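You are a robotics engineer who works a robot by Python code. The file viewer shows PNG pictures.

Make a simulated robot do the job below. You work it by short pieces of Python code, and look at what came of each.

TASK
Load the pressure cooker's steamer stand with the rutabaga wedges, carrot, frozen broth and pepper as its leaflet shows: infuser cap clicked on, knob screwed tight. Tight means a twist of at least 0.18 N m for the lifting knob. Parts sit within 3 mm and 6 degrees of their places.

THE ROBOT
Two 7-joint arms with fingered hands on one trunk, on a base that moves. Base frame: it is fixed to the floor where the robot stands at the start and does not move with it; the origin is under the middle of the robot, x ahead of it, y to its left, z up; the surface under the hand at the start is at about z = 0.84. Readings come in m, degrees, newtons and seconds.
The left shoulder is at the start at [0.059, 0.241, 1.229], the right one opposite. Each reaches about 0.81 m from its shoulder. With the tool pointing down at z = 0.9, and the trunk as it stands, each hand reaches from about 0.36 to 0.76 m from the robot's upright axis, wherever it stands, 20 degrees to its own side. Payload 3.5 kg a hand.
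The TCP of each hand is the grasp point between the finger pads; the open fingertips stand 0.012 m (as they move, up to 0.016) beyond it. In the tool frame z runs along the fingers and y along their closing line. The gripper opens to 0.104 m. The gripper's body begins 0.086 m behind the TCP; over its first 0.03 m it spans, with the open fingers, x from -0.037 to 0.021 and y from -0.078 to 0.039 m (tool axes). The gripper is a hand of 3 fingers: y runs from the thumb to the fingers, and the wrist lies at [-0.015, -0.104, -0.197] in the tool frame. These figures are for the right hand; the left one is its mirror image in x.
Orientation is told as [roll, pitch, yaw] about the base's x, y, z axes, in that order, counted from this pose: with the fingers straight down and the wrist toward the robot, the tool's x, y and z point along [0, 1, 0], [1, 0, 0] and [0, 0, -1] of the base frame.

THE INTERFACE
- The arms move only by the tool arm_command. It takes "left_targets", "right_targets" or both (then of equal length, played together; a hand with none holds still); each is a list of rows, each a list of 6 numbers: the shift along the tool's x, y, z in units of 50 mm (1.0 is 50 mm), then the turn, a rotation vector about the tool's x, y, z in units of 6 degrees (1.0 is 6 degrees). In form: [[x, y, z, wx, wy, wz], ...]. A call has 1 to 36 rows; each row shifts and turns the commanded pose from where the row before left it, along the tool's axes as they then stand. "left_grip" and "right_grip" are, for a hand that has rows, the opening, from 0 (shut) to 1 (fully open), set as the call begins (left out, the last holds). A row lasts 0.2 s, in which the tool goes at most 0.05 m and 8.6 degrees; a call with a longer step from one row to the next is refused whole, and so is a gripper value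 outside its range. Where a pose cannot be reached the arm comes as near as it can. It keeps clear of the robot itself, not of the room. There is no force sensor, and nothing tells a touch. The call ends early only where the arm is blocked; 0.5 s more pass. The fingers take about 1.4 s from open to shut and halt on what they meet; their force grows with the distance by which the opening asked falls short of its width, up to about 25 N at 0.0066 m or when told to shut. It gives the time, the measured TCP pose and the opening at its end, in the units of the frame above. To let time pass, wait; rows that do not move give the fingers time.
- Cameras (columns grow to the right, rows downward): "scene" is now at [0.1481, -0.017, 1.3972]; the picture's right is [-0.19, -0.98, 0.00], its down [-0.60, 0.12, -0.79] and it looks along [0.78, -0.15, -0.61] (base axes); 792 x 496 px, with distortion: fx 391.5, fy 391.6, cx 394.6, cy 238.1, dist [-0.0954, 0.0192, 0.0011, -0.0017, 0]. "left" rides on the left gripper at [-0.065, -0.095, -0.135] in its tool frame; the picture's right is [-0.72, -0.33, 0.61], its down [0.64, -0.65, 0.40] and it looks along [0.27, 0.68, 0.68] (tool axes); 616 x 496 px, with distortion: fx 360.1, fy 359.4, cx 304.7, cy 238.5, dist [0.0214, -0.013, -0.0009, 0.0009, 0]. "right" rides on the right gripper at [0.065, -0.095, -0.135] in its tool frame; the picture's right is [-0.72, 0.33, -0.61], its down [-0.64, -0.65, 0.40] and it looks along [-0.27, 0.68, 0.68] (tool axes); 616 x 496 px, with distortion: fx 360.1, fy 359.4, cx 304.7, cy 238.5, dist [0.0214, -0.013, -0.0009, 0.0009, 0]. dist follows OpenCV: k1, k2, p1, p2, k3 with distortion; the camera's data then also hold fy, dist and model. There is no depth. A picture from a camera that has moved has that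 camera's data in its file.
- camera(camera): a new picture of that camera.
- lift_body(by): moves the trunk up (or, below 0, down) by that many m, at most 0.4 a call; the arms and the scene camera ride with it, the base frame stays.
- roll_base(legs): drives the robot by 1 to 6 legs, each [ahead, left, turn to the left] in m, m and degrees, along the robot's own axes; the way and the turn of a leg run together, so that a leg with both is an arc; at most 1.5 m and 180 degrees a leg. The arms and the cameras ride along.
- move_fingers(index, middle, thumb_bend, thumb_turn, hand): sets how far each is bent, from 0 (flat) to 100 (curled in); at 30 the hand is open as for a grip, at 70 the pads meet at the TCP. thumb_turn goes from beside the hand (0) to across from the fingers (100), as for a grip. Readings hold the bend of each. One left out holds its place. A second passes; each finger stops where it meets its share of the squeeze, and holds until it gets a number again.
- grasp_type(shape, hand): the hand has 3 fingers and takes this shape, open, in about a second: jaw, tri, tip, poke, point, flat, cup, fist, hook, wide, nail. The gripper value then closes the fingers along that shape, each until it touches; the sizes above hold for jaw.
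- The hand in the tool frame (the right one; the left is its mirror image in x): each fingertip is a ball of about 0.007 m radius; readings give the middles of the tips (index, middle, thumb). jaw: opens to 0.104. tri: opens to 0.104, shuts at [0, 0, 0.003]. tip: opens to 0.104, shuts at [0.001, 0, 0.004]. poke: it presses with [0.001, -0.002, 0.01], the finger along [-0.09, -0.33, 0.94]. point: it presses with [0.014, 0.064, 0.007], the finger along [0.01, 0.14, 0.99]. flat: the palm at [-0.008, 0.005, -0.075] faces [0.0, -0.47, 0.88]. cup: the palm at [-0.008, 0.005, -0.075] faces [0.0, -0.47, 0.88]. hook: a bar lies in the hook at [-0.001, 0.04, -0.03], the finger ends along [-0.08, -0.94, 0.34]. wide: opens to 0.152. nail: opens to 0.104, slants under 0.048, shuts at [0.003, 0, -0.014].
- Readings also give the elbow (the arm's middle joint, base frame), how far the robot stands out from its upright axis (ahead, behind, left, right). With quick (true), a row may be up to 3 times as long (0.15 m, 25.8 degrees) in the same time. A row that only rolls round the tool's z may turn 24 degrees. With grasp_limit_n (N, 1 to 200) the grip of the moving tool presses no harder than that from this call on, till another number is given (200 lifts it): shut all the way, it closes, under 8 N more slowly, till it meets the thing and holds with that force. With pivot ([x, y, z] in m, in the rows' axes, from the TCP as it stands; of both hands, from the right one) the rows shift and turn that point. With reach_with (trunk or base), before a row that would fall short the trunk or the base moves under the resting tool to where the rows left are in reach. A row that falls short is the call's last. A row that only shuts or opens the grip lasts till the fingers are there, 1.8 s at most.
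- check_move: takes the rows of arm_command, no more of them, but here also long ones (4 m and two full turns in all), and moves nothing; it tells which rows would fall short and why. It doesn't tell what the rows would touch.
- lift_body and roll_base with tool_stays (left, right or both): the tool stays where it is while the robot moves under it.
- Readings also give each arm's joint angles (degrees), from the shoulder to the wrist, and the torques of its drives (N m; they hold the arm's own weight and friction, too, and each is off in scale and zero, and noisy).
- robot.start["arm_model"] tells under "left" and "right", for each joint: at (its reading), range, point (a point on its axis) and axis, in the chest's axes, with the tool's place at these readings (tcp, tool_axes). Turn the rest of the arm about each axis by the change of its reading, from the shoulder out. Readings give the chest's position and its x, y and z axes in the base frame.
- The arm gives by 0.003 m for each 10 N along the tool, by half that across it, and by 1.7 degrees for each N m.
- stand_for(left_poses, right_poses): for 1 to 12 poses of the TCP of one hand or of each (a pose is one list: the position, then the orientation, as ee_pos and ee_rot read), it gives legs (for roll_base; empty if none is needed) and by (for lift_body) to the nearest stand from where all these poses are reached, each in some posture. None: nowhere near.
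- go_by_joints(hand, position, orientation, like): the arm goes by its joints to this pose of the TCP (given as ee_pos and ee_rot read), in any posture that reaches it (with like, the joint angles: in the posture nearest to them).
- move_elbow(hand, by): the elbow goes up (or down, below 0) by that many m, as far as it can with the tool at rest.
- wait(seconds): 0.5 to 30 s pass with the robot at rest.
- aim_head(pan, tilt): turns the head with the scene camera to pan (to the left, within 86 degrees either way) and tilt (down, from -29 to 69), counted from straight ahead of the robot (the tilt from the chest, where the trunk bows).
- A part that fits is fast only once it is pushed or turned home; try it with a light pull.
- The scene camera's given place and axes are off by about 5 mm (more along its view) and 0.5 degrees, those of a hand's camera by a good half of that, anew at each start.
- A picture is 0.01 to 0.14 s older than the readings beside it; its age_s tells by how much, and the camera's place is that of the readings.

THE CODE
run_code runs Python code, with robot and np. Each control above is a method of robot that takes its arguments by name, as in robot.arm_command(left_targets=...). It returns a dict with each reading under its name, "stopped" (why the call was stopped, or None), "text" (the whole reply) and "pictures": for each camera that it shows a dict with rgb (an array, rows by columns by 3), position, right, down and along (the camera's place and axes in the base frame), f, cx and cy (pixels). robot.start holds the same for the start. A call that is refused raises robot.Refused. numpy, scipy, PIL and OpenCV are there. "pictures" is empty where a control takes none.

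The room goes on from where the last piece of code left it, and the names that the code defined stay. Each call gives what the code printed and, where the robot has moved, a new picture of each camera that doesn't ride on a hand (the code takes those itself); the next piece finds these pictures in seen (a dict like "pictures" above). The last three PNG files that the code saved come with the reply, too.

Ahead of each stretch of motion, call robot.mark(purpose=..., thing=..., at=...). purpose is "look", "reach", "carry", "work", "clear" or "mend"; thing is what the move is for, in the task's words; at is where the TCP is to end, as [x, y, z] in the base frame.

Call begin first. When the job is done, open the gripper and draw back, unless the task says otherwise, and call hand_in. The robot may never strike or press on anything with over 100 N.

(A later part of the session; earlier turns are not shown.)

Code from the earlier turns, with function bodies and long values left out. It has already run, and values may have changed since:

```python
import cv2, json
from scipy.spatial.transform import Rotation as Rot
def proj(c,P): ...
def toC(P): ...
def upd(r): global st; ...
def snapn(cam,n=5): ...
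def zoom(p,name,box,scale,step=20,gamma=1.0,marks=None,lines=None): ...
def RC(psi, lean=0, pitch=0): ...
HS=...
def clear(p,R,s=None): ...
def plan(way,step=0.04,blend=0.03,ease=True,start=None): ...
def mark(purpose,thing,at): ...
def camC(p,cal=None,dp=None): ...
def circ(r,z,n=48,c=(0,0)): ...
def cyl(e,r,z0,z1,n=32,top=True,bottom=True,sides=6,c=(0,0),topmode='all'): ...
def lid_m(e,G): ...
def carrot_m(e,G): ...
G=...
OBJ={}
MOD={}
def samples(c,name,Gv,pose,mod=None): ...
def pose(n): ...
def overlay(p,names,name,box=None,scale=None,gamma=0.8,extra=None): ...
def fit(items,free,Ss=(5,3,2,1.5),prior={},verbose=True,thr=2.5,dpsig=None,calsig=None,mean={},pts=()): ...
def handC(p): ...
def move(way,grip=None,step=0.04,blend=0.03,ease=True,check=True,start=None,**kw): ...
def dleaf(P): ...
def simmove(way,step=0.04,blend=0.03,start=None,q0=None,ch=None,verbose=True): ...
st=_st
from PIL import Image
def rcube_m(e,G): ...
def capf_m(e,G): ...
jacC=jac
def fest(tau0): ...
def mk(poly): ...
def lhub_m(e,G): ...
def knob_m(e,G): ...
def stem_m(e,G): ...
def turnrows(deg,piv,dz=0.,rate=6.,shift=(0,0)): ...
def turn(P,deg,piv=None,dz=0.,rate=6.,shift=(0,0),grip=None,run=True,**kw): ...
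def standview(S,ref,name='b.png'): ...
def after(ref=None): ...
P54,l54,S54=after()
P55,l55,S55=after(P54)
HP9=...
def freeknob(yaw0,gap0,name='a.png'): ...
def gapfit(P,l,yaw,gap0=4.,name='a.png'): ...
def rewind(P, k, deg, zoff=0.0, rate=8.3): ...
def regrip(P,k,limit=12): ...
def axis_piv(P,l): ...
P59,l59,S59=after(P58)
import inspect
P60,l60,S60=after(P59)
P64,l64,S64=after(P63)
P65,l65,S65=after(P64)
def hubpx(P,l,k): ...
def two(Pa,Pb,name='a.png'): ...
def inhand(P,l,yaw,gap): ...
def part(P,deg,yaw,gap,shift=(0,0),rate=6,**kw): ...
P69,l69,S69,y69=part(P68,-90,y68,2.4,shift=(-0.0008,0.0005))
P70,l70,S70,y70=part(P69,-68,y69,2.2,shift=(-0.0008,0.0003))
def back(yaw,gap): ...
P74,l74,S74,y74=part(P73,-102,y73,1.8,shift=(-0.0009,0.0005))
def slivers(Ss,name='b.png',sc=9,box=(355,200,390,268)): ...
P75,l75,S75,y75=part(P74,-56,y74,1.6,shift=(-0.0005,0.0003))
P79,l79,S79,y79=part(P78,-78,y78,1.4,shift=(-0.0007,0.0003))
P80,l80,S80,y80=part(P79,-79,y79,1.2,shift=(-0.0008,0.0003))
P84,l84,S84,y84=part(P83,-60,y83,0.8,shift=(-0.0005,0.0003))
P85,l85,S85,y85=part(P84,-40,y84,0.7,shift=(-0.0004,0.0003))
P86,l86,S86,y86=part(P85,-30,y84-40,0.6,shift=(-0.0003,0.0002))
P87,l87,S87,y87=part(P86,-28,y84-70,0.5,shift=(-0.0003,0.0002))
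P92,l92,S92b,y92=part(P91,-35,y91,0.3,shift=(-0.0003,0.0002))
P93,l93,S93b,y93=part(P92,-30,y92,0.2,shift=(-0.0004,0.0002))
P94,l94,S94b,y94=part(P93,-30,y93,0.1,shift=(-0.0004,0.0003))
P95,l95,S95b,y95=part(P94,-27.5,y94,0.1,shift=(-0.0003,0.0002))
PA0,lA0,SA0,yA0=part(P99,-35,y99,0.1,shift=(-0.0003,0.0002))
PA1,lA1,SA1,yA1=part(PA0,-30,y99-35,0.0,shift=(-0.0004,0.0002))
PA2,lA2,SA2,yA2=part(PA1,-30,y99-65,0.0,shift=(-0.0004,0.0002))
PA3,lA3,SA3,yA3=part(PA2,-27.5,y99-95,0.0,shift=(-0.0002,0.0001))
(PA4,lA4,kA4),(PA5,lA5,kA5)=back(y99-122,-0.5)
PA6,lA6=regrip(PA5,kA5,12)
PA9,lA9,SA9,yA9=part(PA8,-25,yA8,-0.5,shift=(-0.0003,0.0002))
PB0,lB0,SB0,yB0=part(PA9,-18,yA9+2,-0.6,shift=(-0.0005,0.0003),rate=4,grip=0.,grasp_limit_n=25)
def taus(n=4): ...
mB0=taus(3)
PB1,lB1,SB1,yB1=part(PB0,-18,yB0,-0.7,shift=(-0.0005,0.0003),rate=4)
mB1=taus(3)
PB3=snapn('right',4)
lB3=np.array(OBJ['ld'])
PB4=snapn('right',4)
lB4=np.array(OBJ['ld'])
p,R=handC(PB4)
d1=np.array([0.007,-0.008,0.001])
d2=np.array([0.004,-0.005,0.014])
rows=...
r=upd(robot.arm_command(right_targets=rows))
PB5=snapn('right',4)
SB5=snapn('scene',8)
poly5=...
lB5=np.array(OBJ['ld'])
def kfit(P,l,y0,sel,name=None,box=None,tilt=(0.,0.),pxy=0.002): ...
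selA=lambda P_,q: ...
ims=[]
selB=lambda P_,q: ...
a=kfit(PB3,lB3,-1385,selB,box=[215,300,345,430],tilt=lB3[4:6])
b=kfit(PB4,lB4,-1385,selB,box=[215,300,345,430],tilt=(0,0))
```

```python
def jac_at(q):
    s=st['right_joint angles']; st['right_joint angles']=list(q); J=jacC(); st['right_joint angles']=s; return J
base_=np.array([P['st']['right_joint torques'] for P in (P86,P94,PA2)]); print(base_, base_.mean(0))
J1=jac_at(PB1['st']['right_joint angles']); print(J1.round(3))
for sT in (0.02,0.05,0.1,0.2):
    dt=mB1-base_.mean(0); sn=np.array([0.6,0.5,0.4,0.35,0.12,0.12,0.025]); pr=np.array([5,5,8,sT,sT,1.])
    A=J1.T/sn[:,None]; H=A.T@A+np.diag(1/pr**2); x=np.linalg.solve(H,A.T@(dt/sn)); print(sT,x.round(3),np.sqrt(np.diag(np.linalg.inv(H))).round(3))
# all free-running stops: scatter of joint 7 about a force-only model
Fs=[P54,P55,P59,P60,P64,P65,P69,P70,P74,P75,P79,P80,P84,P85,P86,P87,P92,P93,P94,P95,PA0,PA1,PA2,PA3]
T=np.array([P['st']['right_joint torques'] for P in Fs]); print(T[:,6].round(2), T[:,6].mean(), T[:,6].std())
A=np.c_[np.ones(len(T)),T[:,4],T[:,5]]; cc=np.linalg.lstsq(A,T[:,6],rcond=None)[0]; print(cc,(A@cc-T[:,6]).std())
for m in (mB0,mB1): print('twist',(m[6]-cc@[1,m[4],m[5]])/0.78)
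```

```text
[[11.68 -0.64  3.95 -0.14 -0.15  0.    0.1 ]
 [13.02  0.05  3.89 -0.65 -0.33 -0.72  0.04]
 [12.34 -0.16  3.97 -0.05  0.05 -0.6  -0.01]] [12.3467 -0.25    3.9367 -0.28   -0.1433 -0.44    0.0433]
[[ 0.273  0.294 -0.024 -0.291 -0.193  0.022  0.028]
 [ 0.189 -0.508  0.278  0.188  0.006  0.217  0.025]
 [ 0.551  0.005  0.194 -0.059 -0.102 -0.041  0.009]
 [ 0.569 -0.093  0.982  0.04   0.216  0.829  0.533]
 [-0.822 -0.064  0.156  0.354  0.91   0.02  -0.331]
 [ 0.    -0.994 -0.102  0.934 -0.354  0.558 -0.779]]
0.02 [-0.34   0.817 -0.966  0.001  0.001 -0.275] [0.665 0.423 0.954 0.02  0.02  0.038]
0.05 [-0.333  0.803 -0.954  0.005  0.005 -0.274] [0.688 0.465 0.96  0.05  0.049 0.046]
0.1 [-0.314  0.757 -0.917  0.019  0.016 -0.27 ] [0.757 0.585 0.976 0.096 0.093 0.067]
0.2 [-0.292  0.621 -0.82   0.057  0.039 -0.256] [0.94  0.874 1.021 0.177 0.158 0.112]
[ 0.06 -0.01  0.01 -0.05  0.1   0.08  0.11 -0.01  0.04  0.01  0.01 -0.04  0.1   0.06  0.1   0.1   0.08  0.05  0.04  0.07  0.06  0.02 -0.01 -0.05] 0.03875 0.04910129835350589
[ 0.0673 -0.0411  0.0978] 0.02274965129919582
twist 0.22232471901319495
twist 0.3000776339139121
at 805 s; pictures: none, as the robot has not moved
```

```python
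import time
for k,v in OBJ.items(): print(k,np.round(np.array(v,float),4),getattr(MOD.get(k),'__name__',None))
print(toC(st['left_ee_pos']),st['left_ee_rot'],toC(st['left_elbow']), st['trunk travel left (down, up)'], st['head pan, tilt'])
print(HS)
```

```text
A [  0.6434   0.301    0.8618 102.05     0.       0.    ] wedge_m
B [  0.6017   0.2629   0.8618 159.05     0.       0.    ] wedge_m
C [  0.7078   0.2272   0.8618 -18.95     0.       0.    ] wedge_m
D [   0.6121    0.2086    0.8618 -138.25      0.        0.    ] wedge_m
E [  0.667    0.1892   0.8618 -79.45     0.       0.    ] wedge_m
F [ 0.6976  0.2828  0.8618 40.45    0.      0.    ] wedge_m
st [0.4626 0.9997    nan 3.1942] stray_m
gt [ 0.6597  0.9523     nan -0.2   ] gtray_m
lid [0.669 1.163   nan 0.   ] lid_m
k1 [  0.6214   0.2895   0.9208 128.5      0.       0.    ] carrot_m
k2 [  0.6356   0.1932   0.9208 248.5      0.       0.    ] carrot_m
p1 [0.517  0.8946    nan 0.    ] spacer_m
p2 [0.7358 0.8431 0.8515 0.    ] spacer_m
cap [0.7098 0.2539 0.9468 8.5    0.     0.    ] cap_m
inf [0.7098 0.2539 0.9241 8.5    0.     0.    ] inf_m
c1 [  0.5991   0.2371   0.9208 188.5      0.       0.    ] rcube_m
c2 [ 0.6757  0.2958  0.9208 68.5     0.      0.    ] cube_m
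c3 [  0.6899   0.2023   0.9208 308.5      0.       0.    ] rcube_m
st7 [ 0.4623  1.0182  0.852   0.     -0.1807  0.0445] stray_m
st8 [ 0.4626  0.9997  0.8516  0.      0.259  -0.1045] stray_m
st_old [0.4602 1.0229    nan 0.    ] stray_m
t [  0.6917   0.2001   0.9199 309.5151  -0.0051   0.3305] stray_m
stand [0.6543 0.2437 0.8418 0.     0.     0.    ] stand_m
u [  0.6547   0.2449   0.8579 128.8638  -0.1585   0.1041] stray_m
tray [  0.6552   0.2451   0.8588 128.8      0.       0.    ] stray_m
q0 [ 0.4624  0.9996  0.8521  0.06    0.29   -0.04  ] stray_m
q1 [ 0.4627  1.0004  0.8528  0.06    0.19   -0.01  ] stray_m
q2 [ 0.6555  0.2447  0.8594 16.7008  0.1932 -0.0472] stray_m
q3 [ 0.655   0.245   1.0196 14.93   -0.56   -1.85  ] stray_m
q4 [ 0.6512  0.8027  1.0444  6.56   -1.05   -2.24  ] stray_m
knob [0.5154 0.7341    nan 0.    ] knob_m
w [  0.6677   0.1913   0.8692 -78.9412  -0.324   -0.1484] wedge_m
s [ 0.6554  0.2449  1.0378 34.8575 -0.1317  0.1144] spacer_m
s0 [0.5152 0.8925 0.8515 0.    ] spacer_m
s1 [0.5158 0.8935 0.8515 0.    ] spacer_m
g [ 0.655   0.2458  0.9171  8.6185 -0.182   0.2747] gtray_m
g0 [0.655  0.2458 0.9173 8.6748 0.     0.    ] gtray_m
g1 [ 0.6614  0.9539  0.8514 -0.242   0.      0.    ] gtray_m
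g2 [ 0.6602  0.9522  0.8523 -0.2655  0.      0.    ] gtray_m
g3 [ 0.6611  0.9515  0.8523 -0.2491  0.      0.    ] gtray_m
g4 [ 0.661   0.954   0.8511 -0.3172  0.      0.    ] gtray_m
g5 [ 0.6613  0.9523  0.8505 -0.3117  0.      0.    ] gtray_m
gs [ 0.6562  0.2457  1.0202 10.9269 -0.4269  0.022 ] gtray_m
us [  0.6563   0.2472   0.8588 128.8      0.       0.    ] stray_m
rs [0.6553 0.2449 0.8417 0.     0.     0.    ] rod_m
green [0.655  0.2448 0.9178 8.5    0.     0.    ] gtray_m
c [ 0.7092  0.2537  0.9465  0.     -0.0645 -0.3682] capf_m
ca [ 0.3859  0.8267  0.8517 -4.1987  0.      0.    ] None
cb [ 0.3864  0.8291  0.8512 -3.7736  0.      0.    ] None
da [0.386  0.8914 0.8517 4.7948 0.     0.    ] None
db [0.3864 0.8941 0.8513 4.6237 0.     0.    ] None
ia [0.5798 0.7032 0.8519 0.     0.     0.    ] None
ib [0.5805 0.7031 0.8524 0.     0.     0.    ] None
gI0 [ 0.6523  0.2453  0.9187 10.8062  0.2327 -0.0502] None
cp66 [0.5386 0.8193 0.8519 0.     0.     0.    ] None
cp97 [0.5398 0.8177 0.8515 0.     0.     0.    ] None
cp54 [0.5405 0.8163 0.851  0.     0.     0.    ] None
cp111 [0.5402 0.8177 0.8515 0.     0.     0.    ] None
peg [0.5162 0.8292    nan 0.    ] None
gI1 [ 0.6538  0.2453  0.9165 10.2611  0.4678  0.0797] None
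i [0.7117 0.254  0.9235 0.     0.1238 1.1486] infb_m
L [ 0.6534  0.0723  0.8597 -1.6405  0.      0.    ] lying_m
sp [0.6543 0.2448 0.9565 0.     0.     0.    ] spacer_m
xcap [ 0.7085  0.2546  0.9459  9.8901 -0.1436  0.076 ] capf_m
xc2 [ 0.6761  0.2981  0.9198 68.7121 -0.1943  0.2742] rcube_m
xk1 [  0.6208   0.289    0.9201 128.6392  -0.1943   0.2742] carrot_m
xc1 [  0.6005   0.2379   0.9204 189.2221  -0.1943   0.2742] rcube_m
xk2 [  0.6349   0.1921   0.9203 248.6392  -0.1943   0.2742] carrot_m
xc3 [  0.6913   0.2009   0.92   308.2558  -0.182    0.2747] rcube_m
lh [0.6671 1.1624 0.8515 0.     0.     0.    ] lhub_m
ld [ 0.6513  0.2451  0.9784  0.     -0.1961 -0.3244] lid_m
gS [0.6548 0.2463 0.9175 9.9    0.     0.    ] gout_m
lS [0.6556 0.2456 0.9768 0.     0.1232 0.029 ] lid_m
kn [    0.6525     0.2449     0.9963 -1384.8781     0.         0.    ] knob_m
kq130 [ 0.5161  0.7334  0.8515 35.5034  0.      0.    ] knob_m
kq139 [ 0.5163  0.7336  0.8515 35.5034  0.      0.    ] knob_m
kq137 [ 0.5147  0.7338  0.8515 35.5034  0.      0.    ] knob_m
kq272 [ 0.5158  0.7328  0.8515 35.5034  0.      0.    ] knob_m
rd [0.6536 0.2434 0.9953 0.     0.     0.    ] rodend_m
hb [0.6561 0.2448 0.9794 0.     0.     0.    ] lhub_m
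[-0.0018  0.7287  1.1112] [0.0, -0.2, 14.2] [-0.2832  0.5207  1.1752] [-0.453, 0.301] [-37.9, 50.0]
[((-0.015, -0.104, -0.197), 0.065), ((-0.015, -0.071, -0.153), 0.045), ((-0.012, -0.04, -0.115), 0.04), ((-0.005, 0, -0.09), 0.03), ((0.068, -0.102, -0.142), 0.028), ((0.04, -0.1, -0.165), 0.03), ((0, -0.045, -0.06), 0.02), ((0, 0.04, -0.04), 0.025), ((0, 0, 0.0), 0.04)]
at 805 s; pictures: none, as the robot has not moved
```

```python
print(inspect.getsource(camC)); c5=camC(PB5); print({k:(np.round(v,3) if not isinstance(v,str) else v) for k,v in c5.items() if k not in('rgb','st','mask','limg')} if isinstance(c5,dict) else c5)
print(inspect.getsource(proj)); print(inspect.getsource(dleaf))
```

```text
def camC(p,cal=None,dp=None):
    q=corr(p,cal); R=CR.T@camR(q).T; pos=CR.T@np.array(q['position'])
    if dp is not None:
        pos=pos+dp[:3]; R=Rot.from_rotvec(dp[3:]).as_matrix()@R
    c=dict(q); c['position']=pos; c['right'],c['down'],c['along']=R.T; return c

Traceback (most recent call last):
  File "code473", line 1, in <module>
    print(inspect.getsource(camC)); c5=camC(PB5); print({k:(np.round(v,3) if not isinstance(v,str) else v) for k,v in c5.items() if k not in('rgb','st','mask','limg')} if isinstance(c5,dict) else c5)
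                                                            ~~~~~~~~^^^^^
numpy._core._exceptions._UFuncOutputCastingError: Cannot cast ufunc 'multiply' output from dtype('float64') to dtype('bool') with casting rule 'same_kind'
at 805 s; pictures: none, as the robot has not moved
```

```python
c5=camC(PB5); p5,R5=handC(PB5)
cT=R5.T@(c5['position']-p5); cRt=R5.T@np.c_[c5['right'],c5['down'],c5['along']]; print(cT,cRt.round(2))
def camat(p,R):
    c=dict(c5); c['position']=p+R@cT; c['right'],c['down'],c['along']=(R@cRt).T; return c
ax=np.array([0.6545,0.2450])
items=np.array([[*(ax+0.056*np.array([np.cos(a),np.sin(a)])),0.945] for a in np.radians(8.9+60*np.arange(6))])
def standclear(p,R):
    P=np.array([p+R@np.array(c) for c,r in HS]+[p+R@[0,0.06,0.003],p+R@[0,-0.06,0.003]]); r=np.array([r for c,r in HS]+[0.012,0.012])
    dr=np.linalg.norm(P[:,:2]-ax,axis=1); d1=np.hypot(np.maximum(dr-0.09,0),np.maximum(P[:,2]-0.982,0))-r; d2=np.hypot(np.maximum(dr-0.021,0),np.maximum(P[:,2]-1.03,0))-r
    return min(d1.min(),d2.min()),(P[:,2]-r-0.842).min()
res=[]
for psi in range(0,100,10):
  for pitch in (0,-10,-20,-30,-40):
    for lean in (-30,-20,-10,0,10,20,30):
      R=RC(psi,lean,pitch)
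      for az in (55,70,85,100):
        for dist in (0.20,0.24,0.28):
          cp_=np.r_[ax-dist*np.array([np.cos(np.radians(az)),np.sin(np.radians(az))]),0.99]; p=cp_-R@cT
          c=camat(p,R)
          if ((items-cp_)@c['along']).min()<0.05: continue
          q=proj(c,items)
          ok=((q[:,0]>40)&(q[:,1]>30)&(((q[:,0]<200)&(q[:,1]<330))|((q[:,0]<280)&(q[:,1]<200))|((q[:,0]<560)&(q[:,1]<115)))).all()
          if not ok: continue
          s,z=standclear(p,R); cl=clear(p,R)
          if s<0.03 or z<0.03 or cl[0]<0.05: continue
          ang=np.degrees(Rot.from_matrix(R@R5.T).magnitude())
          res.append((ang,psi,pitch,lean,az,dist,p.round(3),round(s,3),round(z,3),cl[0],q.mean(0).round(0)))
res.sort(key=lambda x:x[0]); print(len(res))
for az in (55,70,85,100):
    for x in [x for x in res if x[4]==az][:6]: print(round(x[0]),x[1:])
```

```text
[ 0.0643 -0.0945 -0.138 ] [[-0.72 -0.64 -0.27]
 [ 0.32 -0.65  0.68]
 [-0.61  0.41  0.68]]
9
90 (40, -40, 0, 55, 0.28, array([0.659, 0.07 , 0.945]), np.float64(0.045), np.float64(0.05), np.float64(0.141), array([118., 121.]))
96 (50, -40, -10, 55, 0.28, array([0.659, 0.076, 0.955]), np.float64(0.036), np.float64(0.06), np.float64(0.142), array([140., 127.]))
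103 (50, -40, 10, 70, 0.28, array([0.696, 0.084, 0.938]), np.float64(0.036), np.float64(0.043), np.float64(0.197), array([126., 148.]))
106 (60, -30, 0, 70, 0.28, array([0.69 , 0.08 , 0.918]), np.float64(0.032), np.float64(0.031), np.float64(0.197), array([197.,  95.]))
111 (70, -40, -20, 70, 0.28, array([0.708, 0.078, 0.968]), np.float64(0.044), np.float64(0.074), np.float64(0.198), array([128., 108.]))
118 (80, -40, -30, 70, 0.28, array([0.704, 0.087, 0.984]), np.float64(0.036), np.float64(0.089), np.float64(0.187), array([135., 126.]))
123 (80, -40, -10, 85, 0.28, array([0.743, 0.101, 0.955]), np.float64(0.036), np.float64(0.06), np.float64(0.232), array([140., 127.]))
130 (80, -40, 10, 100, 0.28, array([0.771, 0.127, 0.938]), np.float64(0.036), np.float64(0.043), np.float64(0.243), array([126., 148.]))
134 (90, -30, 0, 100, 0.28, array([0.767, 0.12 , 0.918]), np.float64(0.032), np.float64(0.031), np.float64(0.24), array([197.,  95.]))
at 805 s; pictures: none, as the robot has not moved
```

```python
def viewpose(psi,pitch,lean,az,dist,z=0.99):
    R=RC(psi,lean,pitch); cp_=np.r_[ax-dist*np.array([np.cos(np.radians(az)),np.sin(np.radians(az))]),z]; return cp_-R@cT,R
from scipy.spatial.transform import Slerp
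def mid(Ra,Rb,f): return Slerp([0,1],Rot.from_matrix([Ra,Rb]))(f).as_matrix()
for a in ((40,-40,0,55,0.30),(50,-40,-10,58,0.30),(45,-40,0,60,0.30),(55,-40,0,68,0.30),(50,-35,0,60,0.30),(45,-45,0,60,0.30)):
    p,R=viewpose(*a); way=[(p5+[0.002,-0.01,0.05],mid(R5,R,0.08)),(np.array([p[0]+0.01,p[1]+0.02,1.075]),mid(R5,R,0.68)),(p,R)]
    print(a,p.round(3),'items px',proj(camat(p,R),items).round(0).tolist())
    o=simmove(way,start=(p5,R5),blend=0.05); sc=np.array([standclear(*x) for x in o['poses']]); print('   rows',len(sc),'stand',sc[2:,0].min().round(3),sc[-1,0].round(3),'counter',sc[:,1].min().round(3),'min|j6|',np.abs(o['Q'][:,5]).min().round(0))
```

```text
(40, -40, 0, 55, 0.3) [0.647 0.054 0.945] items px [[173.0, 149.0], [118.0, 101.0], [56.0, 61.0], [55.0, 77.0], [138.0, 146.0], [189.0, 174.0]]
sim q [  67.   67. -131.   85.  -72.  -54.  167.] err 0.0000 margin 5 (j7) leaf 0.049 wall 0.169 q2max 78 dq 16 elb [ 0.42 -0.18  1.28]
   rows 16 stand 0.018 0.061 counter 0.05 min|j6| 47.0
(50, -40, -10, 58, 0.3) [0.66  0.051 0.955] items px [[176.0, 146.0], [128.0, 92.0], [71.0, 42.0], [63.0, 54.0], [135.0, 133.0], [186.0, 170.0]]
sim q [  69.   68. -132.   84.  -76.  -52.  162.] err 0.0000 margin 9 (j7) leaf 0.042 wall 0.168 q2max 77 dq 15 elb [ 0.43 -0.18  1.29]
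   rows 17 stand 0.017 0.06 counter 0.06 min|j6| 45.0
(45, -40, 0, 60, 0.3) [0.664 0.054 0.945] items px [[176.0, 152.0], [123.0, 105.0], [60.0, 63.0], [51.0, 73.0], [131.0, 141.0], [188.0, 174.0]]
sim q [ 33.  70. -81.  82. -94. -36. 171.] err 0.0134 margin 0 (j7) leaf 0.055 wall 0.168 q2max 79 dq 30 elb [ 0.39 -0.21  1.25]
   rows 16 stand 0.019 0.061 counter 0.05 min|j6| 36.0
(55, -40, 0, 68, 0.3) [0.687 0.062 0.945] items px [[192.0, 166.0], [145.0, 123.0], [83.0, 79.0], [63.0, 79.0], [132.0, 142.0], [195.0, 182.0]]
sim q [ 43.  81. -83. 100. -85. -24. 169.] err 0.0887 margin 3 (j7) leaf 0.064 wall 0.163 q2max 81 dq 28 elb [ 0.38 -0.24  1.31]
   rows 18 stand 0.018 0.054 counter 0.05 min|j6| 24.0
(50, -35, 0, 60, 0.3) [0.654 0.064 0.931] items px [[226.0, 150.0], [178.0, 106.0], [124.0, 66.0], [116.0, 76.0], [184.0, 140.0], [236.0, 172.0]]
sim q [ 43.  72. -89.  86. -88. -28. 169.] err 0.0245 margin 2 (j7) leaf 0.058 wall 0.168 q2max 79 dq 29 elb [ 0.4  -0.21  1.27]
   rows 17 stand 0.018 0.044 counter 0.04 min|j6| 28.0
(45, -45, 0, 60, 0.3) [0.666 0.056 0.959] items px [[153.0, 178.0], [99.0, 132.0], [34.0, 90.0], [24.0, 99.0], [106.0, 167.0], [165.0, 199.0]]
sim q [ 35.  73. -84.  87. -89. -42. 169.] err 0.0224 margin 3 (j7) leaf 0.048 wall 0.168 q2max 78 dq 43 elb [ 0.39 -0.22  1.26]
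   rows 17 stand 0.018 0.059 counter 0.061 min|j6| 41.0
at 805 s; pictures: none, as the robot has not moved
```

```python
cand=[]
for psi in range(-10,100,10):
  for pitch in (-10,-20,-30,-40,-50,-60):
    for lean in (-50,-40,-30,-20,-10,0,10,20):
      for az in (45,55,65,75,90):
        for dist in (0.26,0.30):
          p,R=viewpose(psi,pitch,lean,az,dist); c=camat(p,R)
          if ((items-c['position'])@c['along']).min()<0.05: continue
          q=proj(c,items)
          ok=((q[:,0]>30)&(q[:,1]>30)&(((q[:,0]<205)&(q[:,1]<460))|((q[:,0]<260)&(q[:,1]<215))|((q[:,0]<560)&(q[:,1]<115)))).all()
          if not ok: continue
          s,z=standclear(p,R); cl=clear(p,R)
          if s<0.04 or z<0.035 or cl[0]<0.05: continue
          cand.append((np.degrees(Rot.from_matrix(R@R5.T).magnitude()),psi,pitch,lean,az,dist))
cand.sort(); print(len(cand)); t0=time.time(); good=[]
for x in cand:
    if time.time()-t0>100: break
    p,R=viewpose(*x[1:]); way=[(p5+[0.002,-0.01,0.05],mid(R5,R,0.08)),(np.array([p[0]+0.01,p[1]+0.02,1.075]),mid(R5,R,0.68)),(p,R)]
    o=simmove(way,start=(p5,R5),blend=0.05,verbose=False)
    if o['err']<0.001 and o['m']>=12 and o['leaf']>0.035 and o['dq']<22: good.append((x,p.round(3),o['q'].round(0),round(o['m']),o['j'],o['leaf'],round(o['q2']),round(o['dq']),round(np.abs(o['Q'][:,5]).min())))
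print(len(good))
for az in (45,55,65,75,90):
    for g in [g for g in good if g[0][4]==az][:5]: print(g)
```

```text
38
1
((np.float64(95.75714846969491), 50, -40, -10, 55, 0.3), array([0.647, 0.06 , 0.955]), array([  70.,   68., -133.,   88.,  -73.,  -54.,  159.]), 13, 7, np.float64(0.037), 77, 15, 48)
at 805 s; pictures: none, as the robot has not moved
```

```python
p,R=viewpose(50,-40,-10,55,0.30); way=[(p5+[0.004,-0.008,0.052],mid(R5,R,0.06)),(np.array([p[0]+0.018,p[1]+0.012,1.08]),mid(R5,R,0.68)),(p,R)]
o=simmove(way,start=(p5,R5),blend=0.05,step=0.032); sc=np.array([standclear(*x) for x in o['poses']]); print(sc.round(3).tolist())
rows,poses=plan(way,0.032,0.05,start=(p5,R5)); t=robot.check_move(right_targets=rows)['text']; print(len(rows),t[:300])
if t.startswith('every row') and o['leaf']>0.03 and o['m']>=10:
    mark('clear','knob',p)
    move(way,grip=1.0,step=0.032,blend=0.05,start=(p5,R5))
    PC0=snapn('right',6); SC0=snapn('scene',8); zoom(PC0,'a.png',[0,0,616,496],2,step=50,gamma=0.6); zoom(PC0,'b.png',[0,0,280,260],4.5,gamma=0.5)
```

```text
sim q [  70.   68. -132.   88.  -73.  -53.  159.] err 0.0000 margin 13 (j7) leaf 0.045 wall 0.167 q2max 78 dq 12 elb [ 0.43 -0.19  1.29]
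[[-0.028, 0.155], [-0.014, 0.172], [0.013, 0.198], [0.023, 0.207], [0.026, 0.206], [0.032, 0.205], [0.039, 0.204], [0.047, 0.203], [0.057, 0.203], [0.065, 0.202], [0.067, 0.201], [0.072, 0.2], [0.077, 0.198], [0.08, 0.192], [0.077, 0.179], [0.069, 0.161], [0.059, 0.138], [0.053, 0.115], [0.052, 0.093], [0.052, 0.07], [0.049, 0.06]]
20 every row is in reach
right fingertips at the last pose, as now bent (base frame): [[0.632, -0.164, 0.953], [0.629, -0.18, 0.952], [0.625, -0.157, 0.955]]
rows 20 err mm [ 0.5  1.6 -0.5] (reading [-0.1  2.8 -0.9] ) deg [ 0.23  0.39 -0.46] gap 0.0963 elbow [ 0.417 -0.192  1.284] q [63.0, 69.1, -123.0, 87.2, -75.0, -50.4, 157.6]
at 813 s; pictures: scene, a.png, b.png
```

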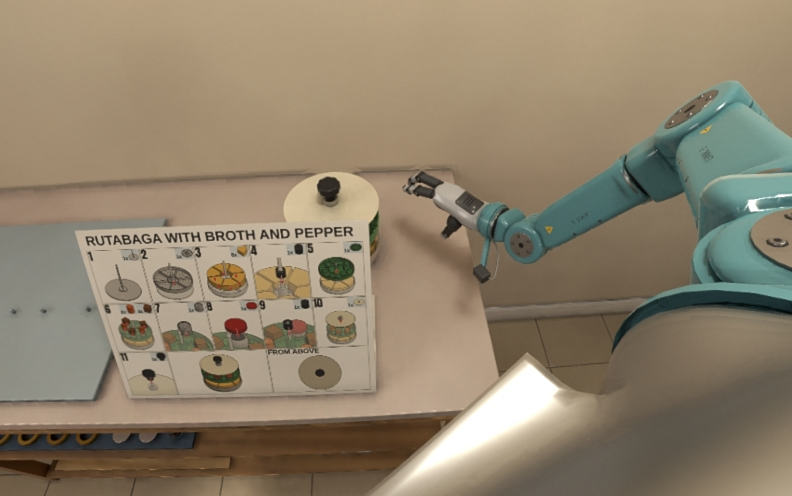

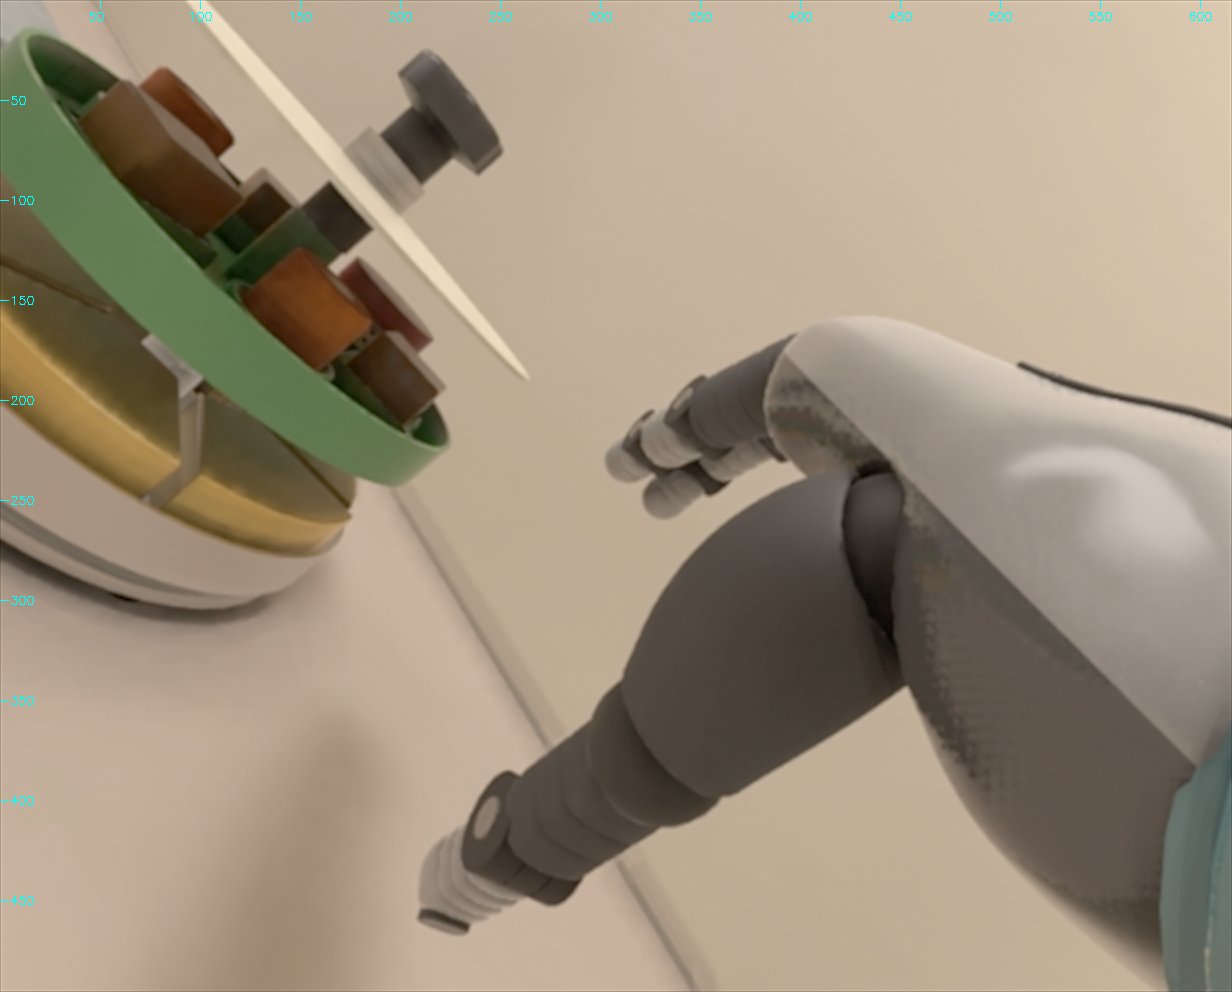

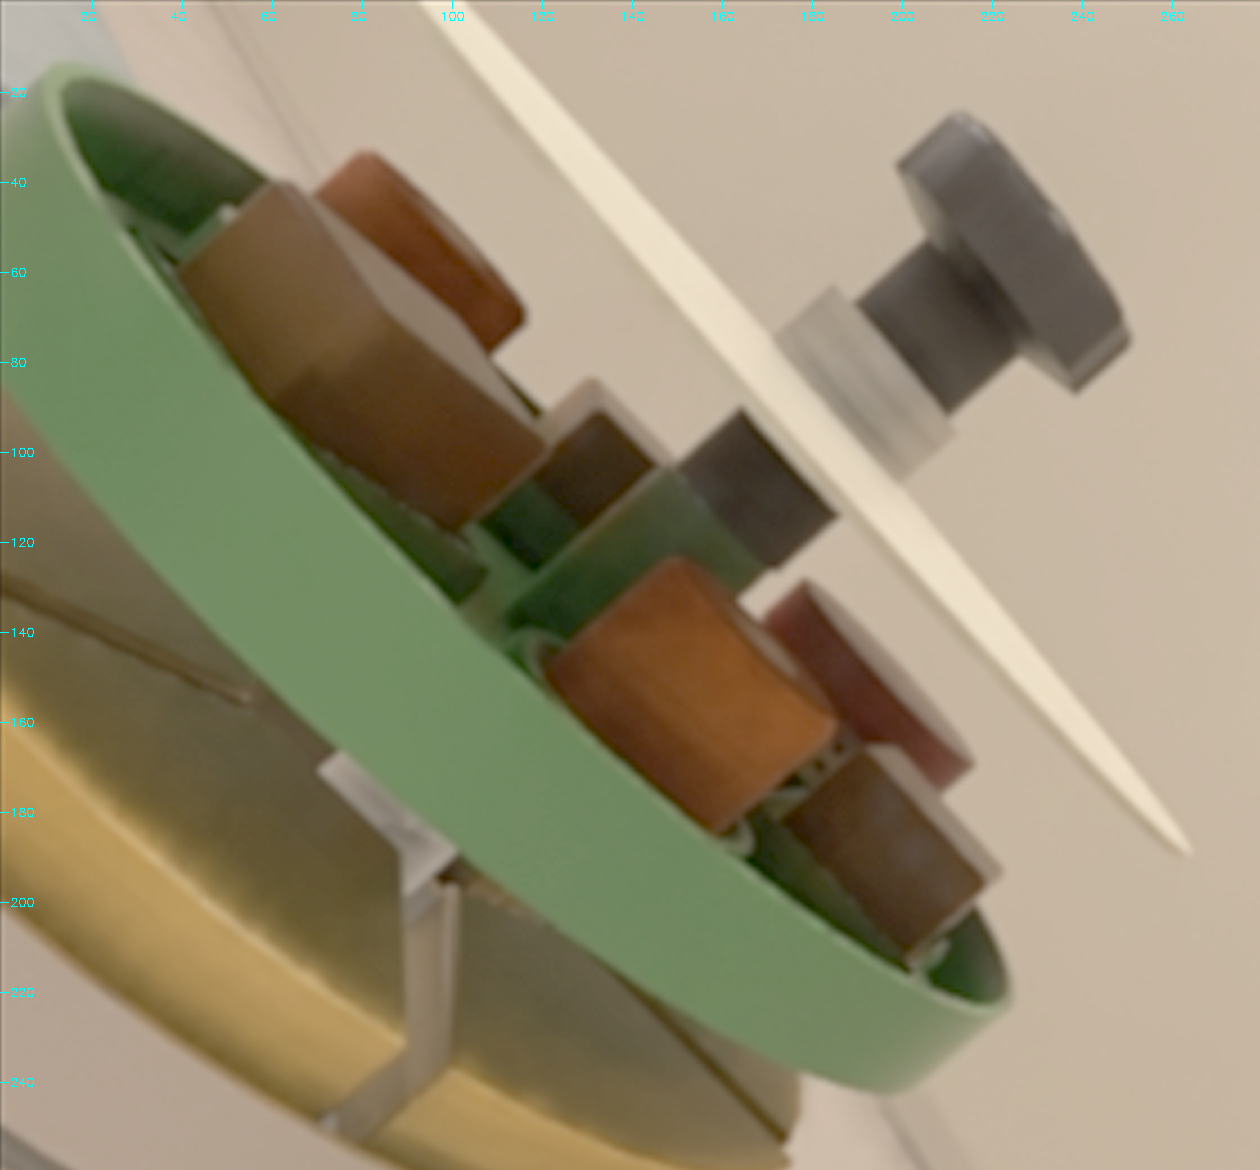

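```python
c=camC(PC0); print(c['position'])
OBJ['ld']=[0.6545,0.245,0.978,0,0,0]; OBJ['sp']=[0.6545,0.245,0.9565,0,0,0]; OBJ['gS']=[0.6545,0.245,0.9175,9.9,0,0]; OBJ['kn']=[0.6545,0.245,0.9955,-1384.3,0,0]
a=zoom(PC0,None,[130,40,240,150],6,gamma=1.0)
sub=a.astype(float); sub=np.clip((sub-[150,135,115])*3.0,0,255).astype(np.uint8)
b=overlay(PC0,['ld','sp',('ld',lhub_m),'kn',('kn',stem_m)],None,box=[130,40,240,150],scale=6,gamma=0.8)
Image.fromarray(np.hstack([sub,b])).save('a.png')
overlay(PC0,['ld','sp','gS','xcap','xc1','xc2','xc3','xk1','xk2'],'b.png',box=[0,0,280,260],scale=4.5,gamma=0.6)
```

```text
[0.4827 0.0023 0.9902]
at 813 s; pictures: a.png, b.png
```

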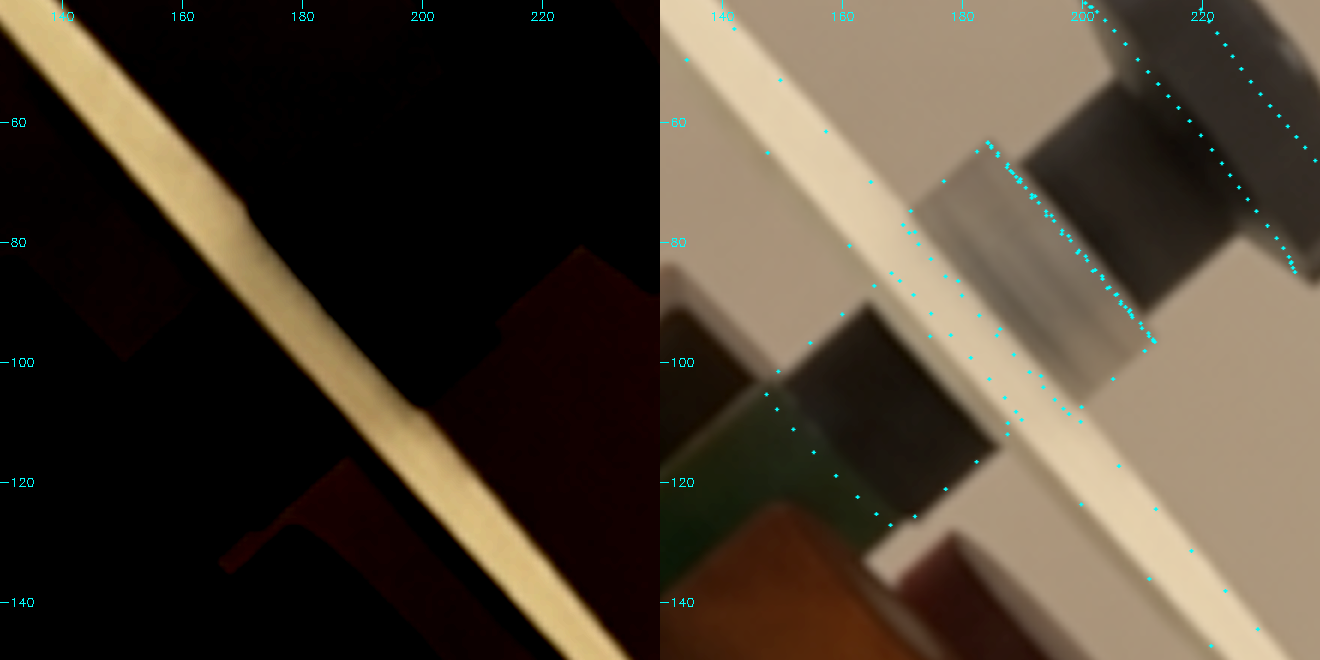

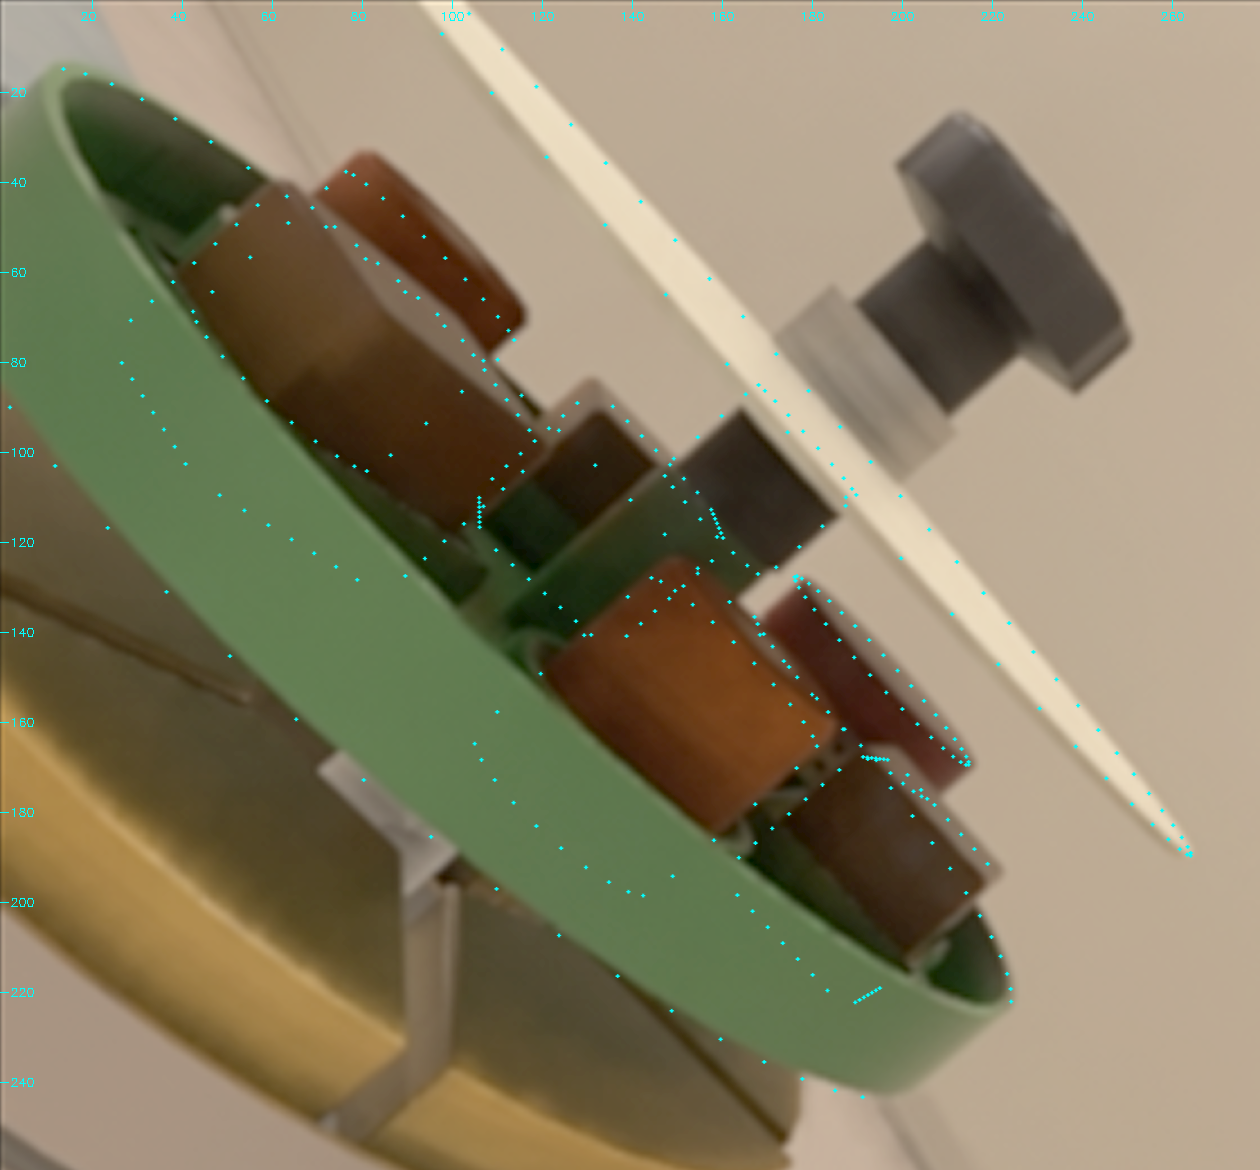

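```python
selg=lambda P_,q:(q[:,0]>3)&(q[:,1]>3)&~((q[:,0]>52)&(q[:,0]<218)&(q[:,1]<q[:,0]+5)&(P_[:,2]>0.93)&(((P_[:,:2]-ax)@np.array([0.574,0.819]))>0))
def gside_m(e,G):
    P_,T_,N_=circ(G['g_R'],G['gr_h'],96); f=((e-P_)*N_).sum(1)/np.linalg.norm(e-P_,axis=1); P2,T2,_=circ(G['g_R'],0,96)
    return [(P_,T_,f<-0.05),(P2,T2,f>0.15)]+cyl(e,G['g_R'],0.002,G['gr_h']-0.002,8,sides=6,top=False,bottom=False)
MOD['gV']=gside_m; OBJ['gV']=[0.6545,0.245,0.918,9.9,0,0]
fit([(PC0,'gV',gside_m,selg)],[('gV',i) for i in(0,1,2,4,5)],Ss=(4,3,2,1.5),prior={('gV',0):0.003,('gV',1):0.003,('gV',2):0.003,('gV',4):0.5,('gV',5):0.5})
overlay(PC0,['gV'],'a.png',box=[0,0,280,260],scale=4.5,gamma=0.6)
```

```text
gV0=655.03(0.29) gV1=246.46(0.34) gV2=917.78(0.13) gV4=0.10(0.11) gV5=0.04(0.09)
  n,med 387:gV:53:0.12
at 813 s; pictures: a.png
```

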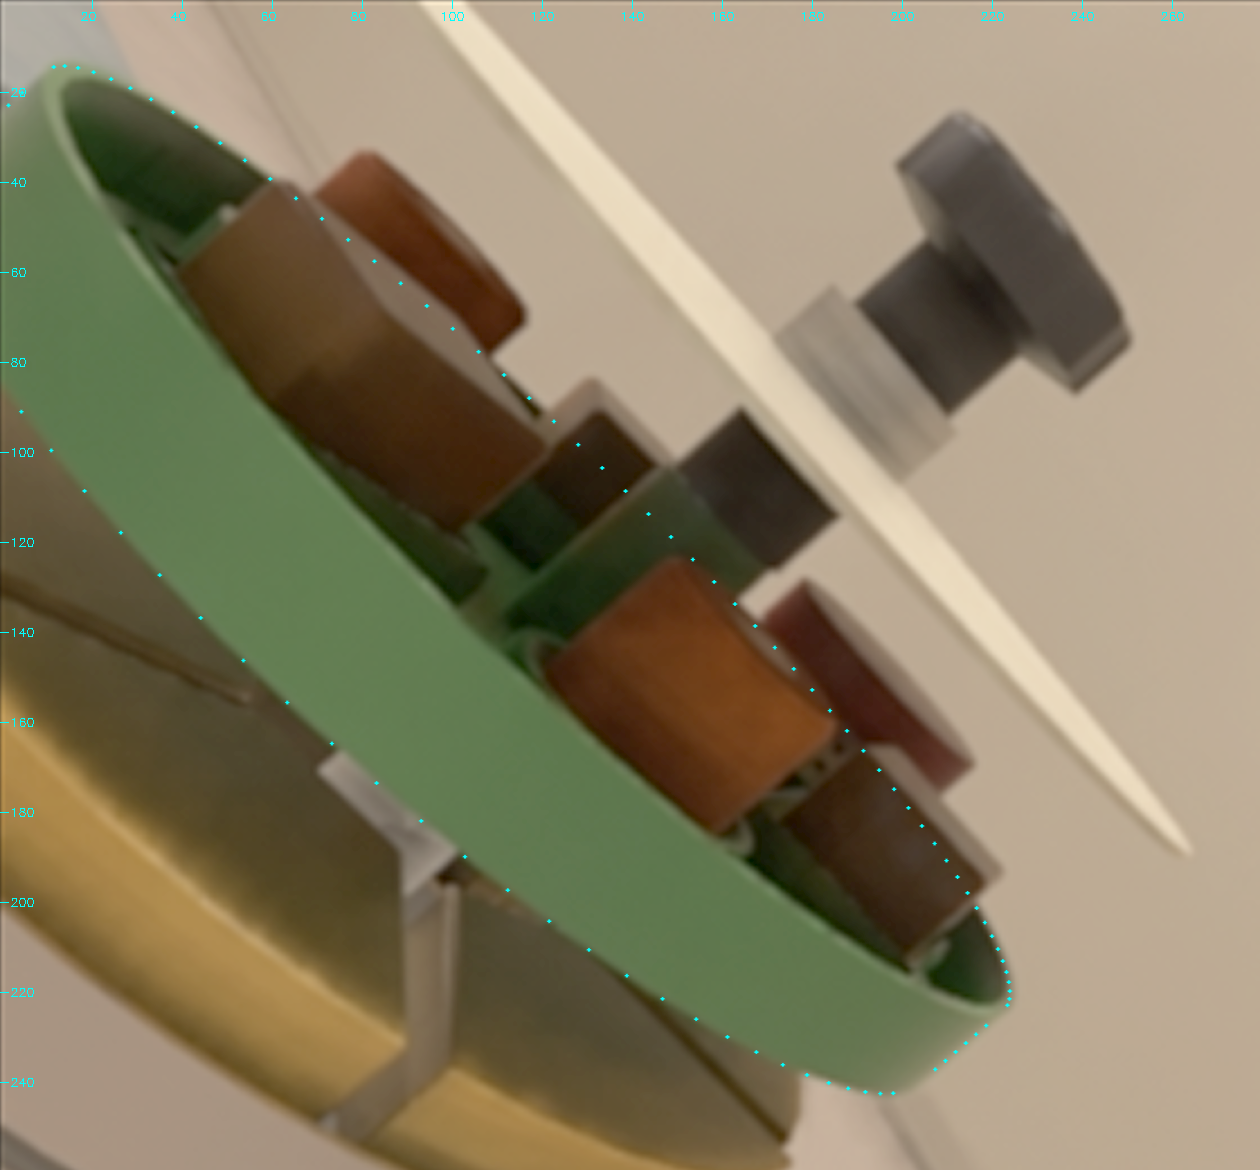

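```python
gv=np.array(OBJ['gV']); cam0=camC(PC0)['position']; gy=9.9
spec={'cap':(0,'cyl',G['cap_r'],0.9459,G['cap_h'],capf_m),'c2':(60,'box',G['c_A']/2,0.9215,G['c_H'],rcube_m),'k1':(120,'cyl',G['k_r'],0.9225,G['k_h'],carrot_m),'c1':(180,'box',G['c_A']/2,0.9215,G['c_H'],rcube_m),'k2':(240,'cyl',G['k_r'],0.922,G['k_h'],carrot_m),'c3':(300,'box',G['c_A']/2,0.9215,G['c_H'],rcube_m)}
nom={}
for n,(a,kind,r,z,h,m) in spec.items():
    t=np.radians(a+gy); nom[n]=np.r_[gv[:2]+0.056*np.array([np.cos(t),np.sin(t)]),z,a+gy,0,0]; OBJ['v'+n]=list(nom[n]); MOD['v'+n]=m
def occl(n):
    def f(P_,q):
        s=np.linspace(0.004,0.2,120); d=cam0-P_; d/=np.linalg.norm(d,axis=1)[:,None]; X=P_[:,None]+d[:,None]*s[None,:,None]; hit=np.zeros(X.shape[:2],bool); mg=0.0012
        rr=np.linalg.norm(X[...,:2]-gv[:2],axis=2)
        hit|=(rr>0.086)&(rr<0.092)&(X[...,2]<gv[2]+G['gr_h']+0.003); hit|=(rr<0.0115+mg); hit|=(X[...,2]<gv[2]+0.0175)&(rr<0.09)
        for k,(a,kind,r,z,h,m) in spec.items():
            if k==n: continue
            o=np.array(OBJ['v'+k]); Y=X[...,:2]-o[:2]; t=np.radians(o[3]); Y=Y@np.array([[np.cos(t),-np.sin(t)],[np.sin(t),np.cos(t)]])
            ins=(np.linalg.norm(Y,axis=2)<r+mg) if kind=='cyl' else (np.abs(Y).max(2)<r+mg)
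            hit|=ins&(X[...,2]<o[2]+h+mg)
        return ~hit.any(1)
    return f
def cube2_m(e,G):
    r=G['c_r']; a=G['c_A']/2-r; z0=r; z1=G['c_H']-r; out=[]; cen=np.array([0,0,(z0+z1)/2]); half=np.array([a,a,(z1-z0)/2]); N=15
    for ax_ in range(3):
        i,j=[k for k in range(3) if k!=ax_]
        for si in(-1,1):
            for sj in(-1,1):
                t=np.linspace(-0.9,0.9,N); P_=np.tile(cen,(N,1)); P_[:,ax_]+=t*half[ax_]; P_[:,i]+=si*half[i]; P_[:,j]+=sj*half[j]
                T_=np.zeros((N,3)); T_[:,ax_]=1; v=e-P_; v[:,ax_]=0; v/=np.linalg.norm(v,axis=1)[:,None]
                n=np.cross(T_,v); o=np.zeros(3); o[i]=si; o[j]=sj; n*=np.sign(n@o)[:,None]
                out.append((P_+r*n,T_,(n[:,i]*si>0.0)&(n[:,j]*sj>0.0)))
    return out
def car2_m(e,G): return cyl(e,G['k_r'],0,G['k_h'],48,sides=0,topmode='far',bottom=False)+cyl(e,G['k_r'],0.01,G['k_h']-0.002,8,sides=12,top=False,bottom=False)
def cap2_m(e,G): return cyl(e,G['cap_r'],0,G['cap_h'],48,sides=6,topmode='far',bottom=False)
for n in spec: MOD['v'+n]={'c':cube2_m,'k':car2_m}[n[0]] if n!='cap' else cap2_m
for rep in range(2):
  for n in ('c1','k2','c3','k1','c2','cap'):
    k='v'+n; fr=[(k,i) for i in ((0,1,2,3) if spec[n][1]=='box' else (0,1,2))]
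    fit([(PC0,k,MOD[k],occl(n))],fr,Ss=(4,3,2,1.5),prior={(k,0):0.003,(k,1):0.003,(k,2):0.002,(k,3):4},mean={(k,i):nom[n][i] for i in range(4)},verbose=(rep==1))
    if rep:
        o=np.array(OBJ[k]); d=o[:2]-nom[n][:2]; v=o[:2]-cam0[:2]; v/=np.linalg.norm(v); print('   ',n,'across view %.1f along %.1f z-tray %.1f yaw %.1f'%(1000*np.cross(v,d),1000*v@d,1000*(o[2]-gv[2]),o[3]-nom[n][3]))
im=zoom(PC0,None,[20,15,240,235],5.5,gamma=0.55); c=camC(PC0)
for n in spec:
    P_,T_,v=samples(c,'v'+n,G,pose('v'+n),None); q=proj(c,P_); v=v&occl(n)(P_,q)
    for u in (q[v]-[20,15]+0.5)*5.5-0.5: cv2.circle(im,(int(u[0]*16),int(u[1]*16)),24,(0,255,255),-1,cv2.LINE_AA,4)
Image.fromarray(im).save('a.png')
```

```text
vc10=598.05(0.65) vc11=232.15(1.20) vc12=922.60(0.19) vc13=192.34(2.47)
  n,med 387:vc1:47:0.18
    c1 across view -0.5 along -5.0 z-tray 4.8 yaw 2.4
vk20=632.45(0.68) vk21=189.58(0.86) vk22=922.98(0.20)
  n,med 387:vk2:42:0.18
    k2 across view -0.1 along -5.4 z-tray 5.2 yaw 0.0
vc30=691.78(1.74) vc31=202.66(1.72) vc32=921.77(0.30) vc33=311.37(0.74)
  n,med 387:vc3:48:0.33
    c3 across view -1.2 along 0.0 z-tray 4.0 yaw 1.5
vk10=621.60(0.89) vk11=292.17(1.92) vk12=924.51(0.24)
  n,med 387:vk1:32:0.23
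    k1 across view -1.1 along 3.6 z-tray 6.7 yaw 0.0
vc20=674.54(1.62) vc21=298.88(2.59) vc22=921.45(0.36) vc23=69.88(3.83)
  n,med 387:vc2:14:0.02
    c2 across view -0.3 along 0.0 z-tray 3.7 yaw -0.0
vcap0=711.99(1.15) vcap1=256.81(1.32) vcap2=946.40(0.20)
  n,med 387:vcap:36:0.14
    cap across view -0.8 along 1.7 z-tray 28.6 yaw 0.0
at 813 s; pictures: a.png
```

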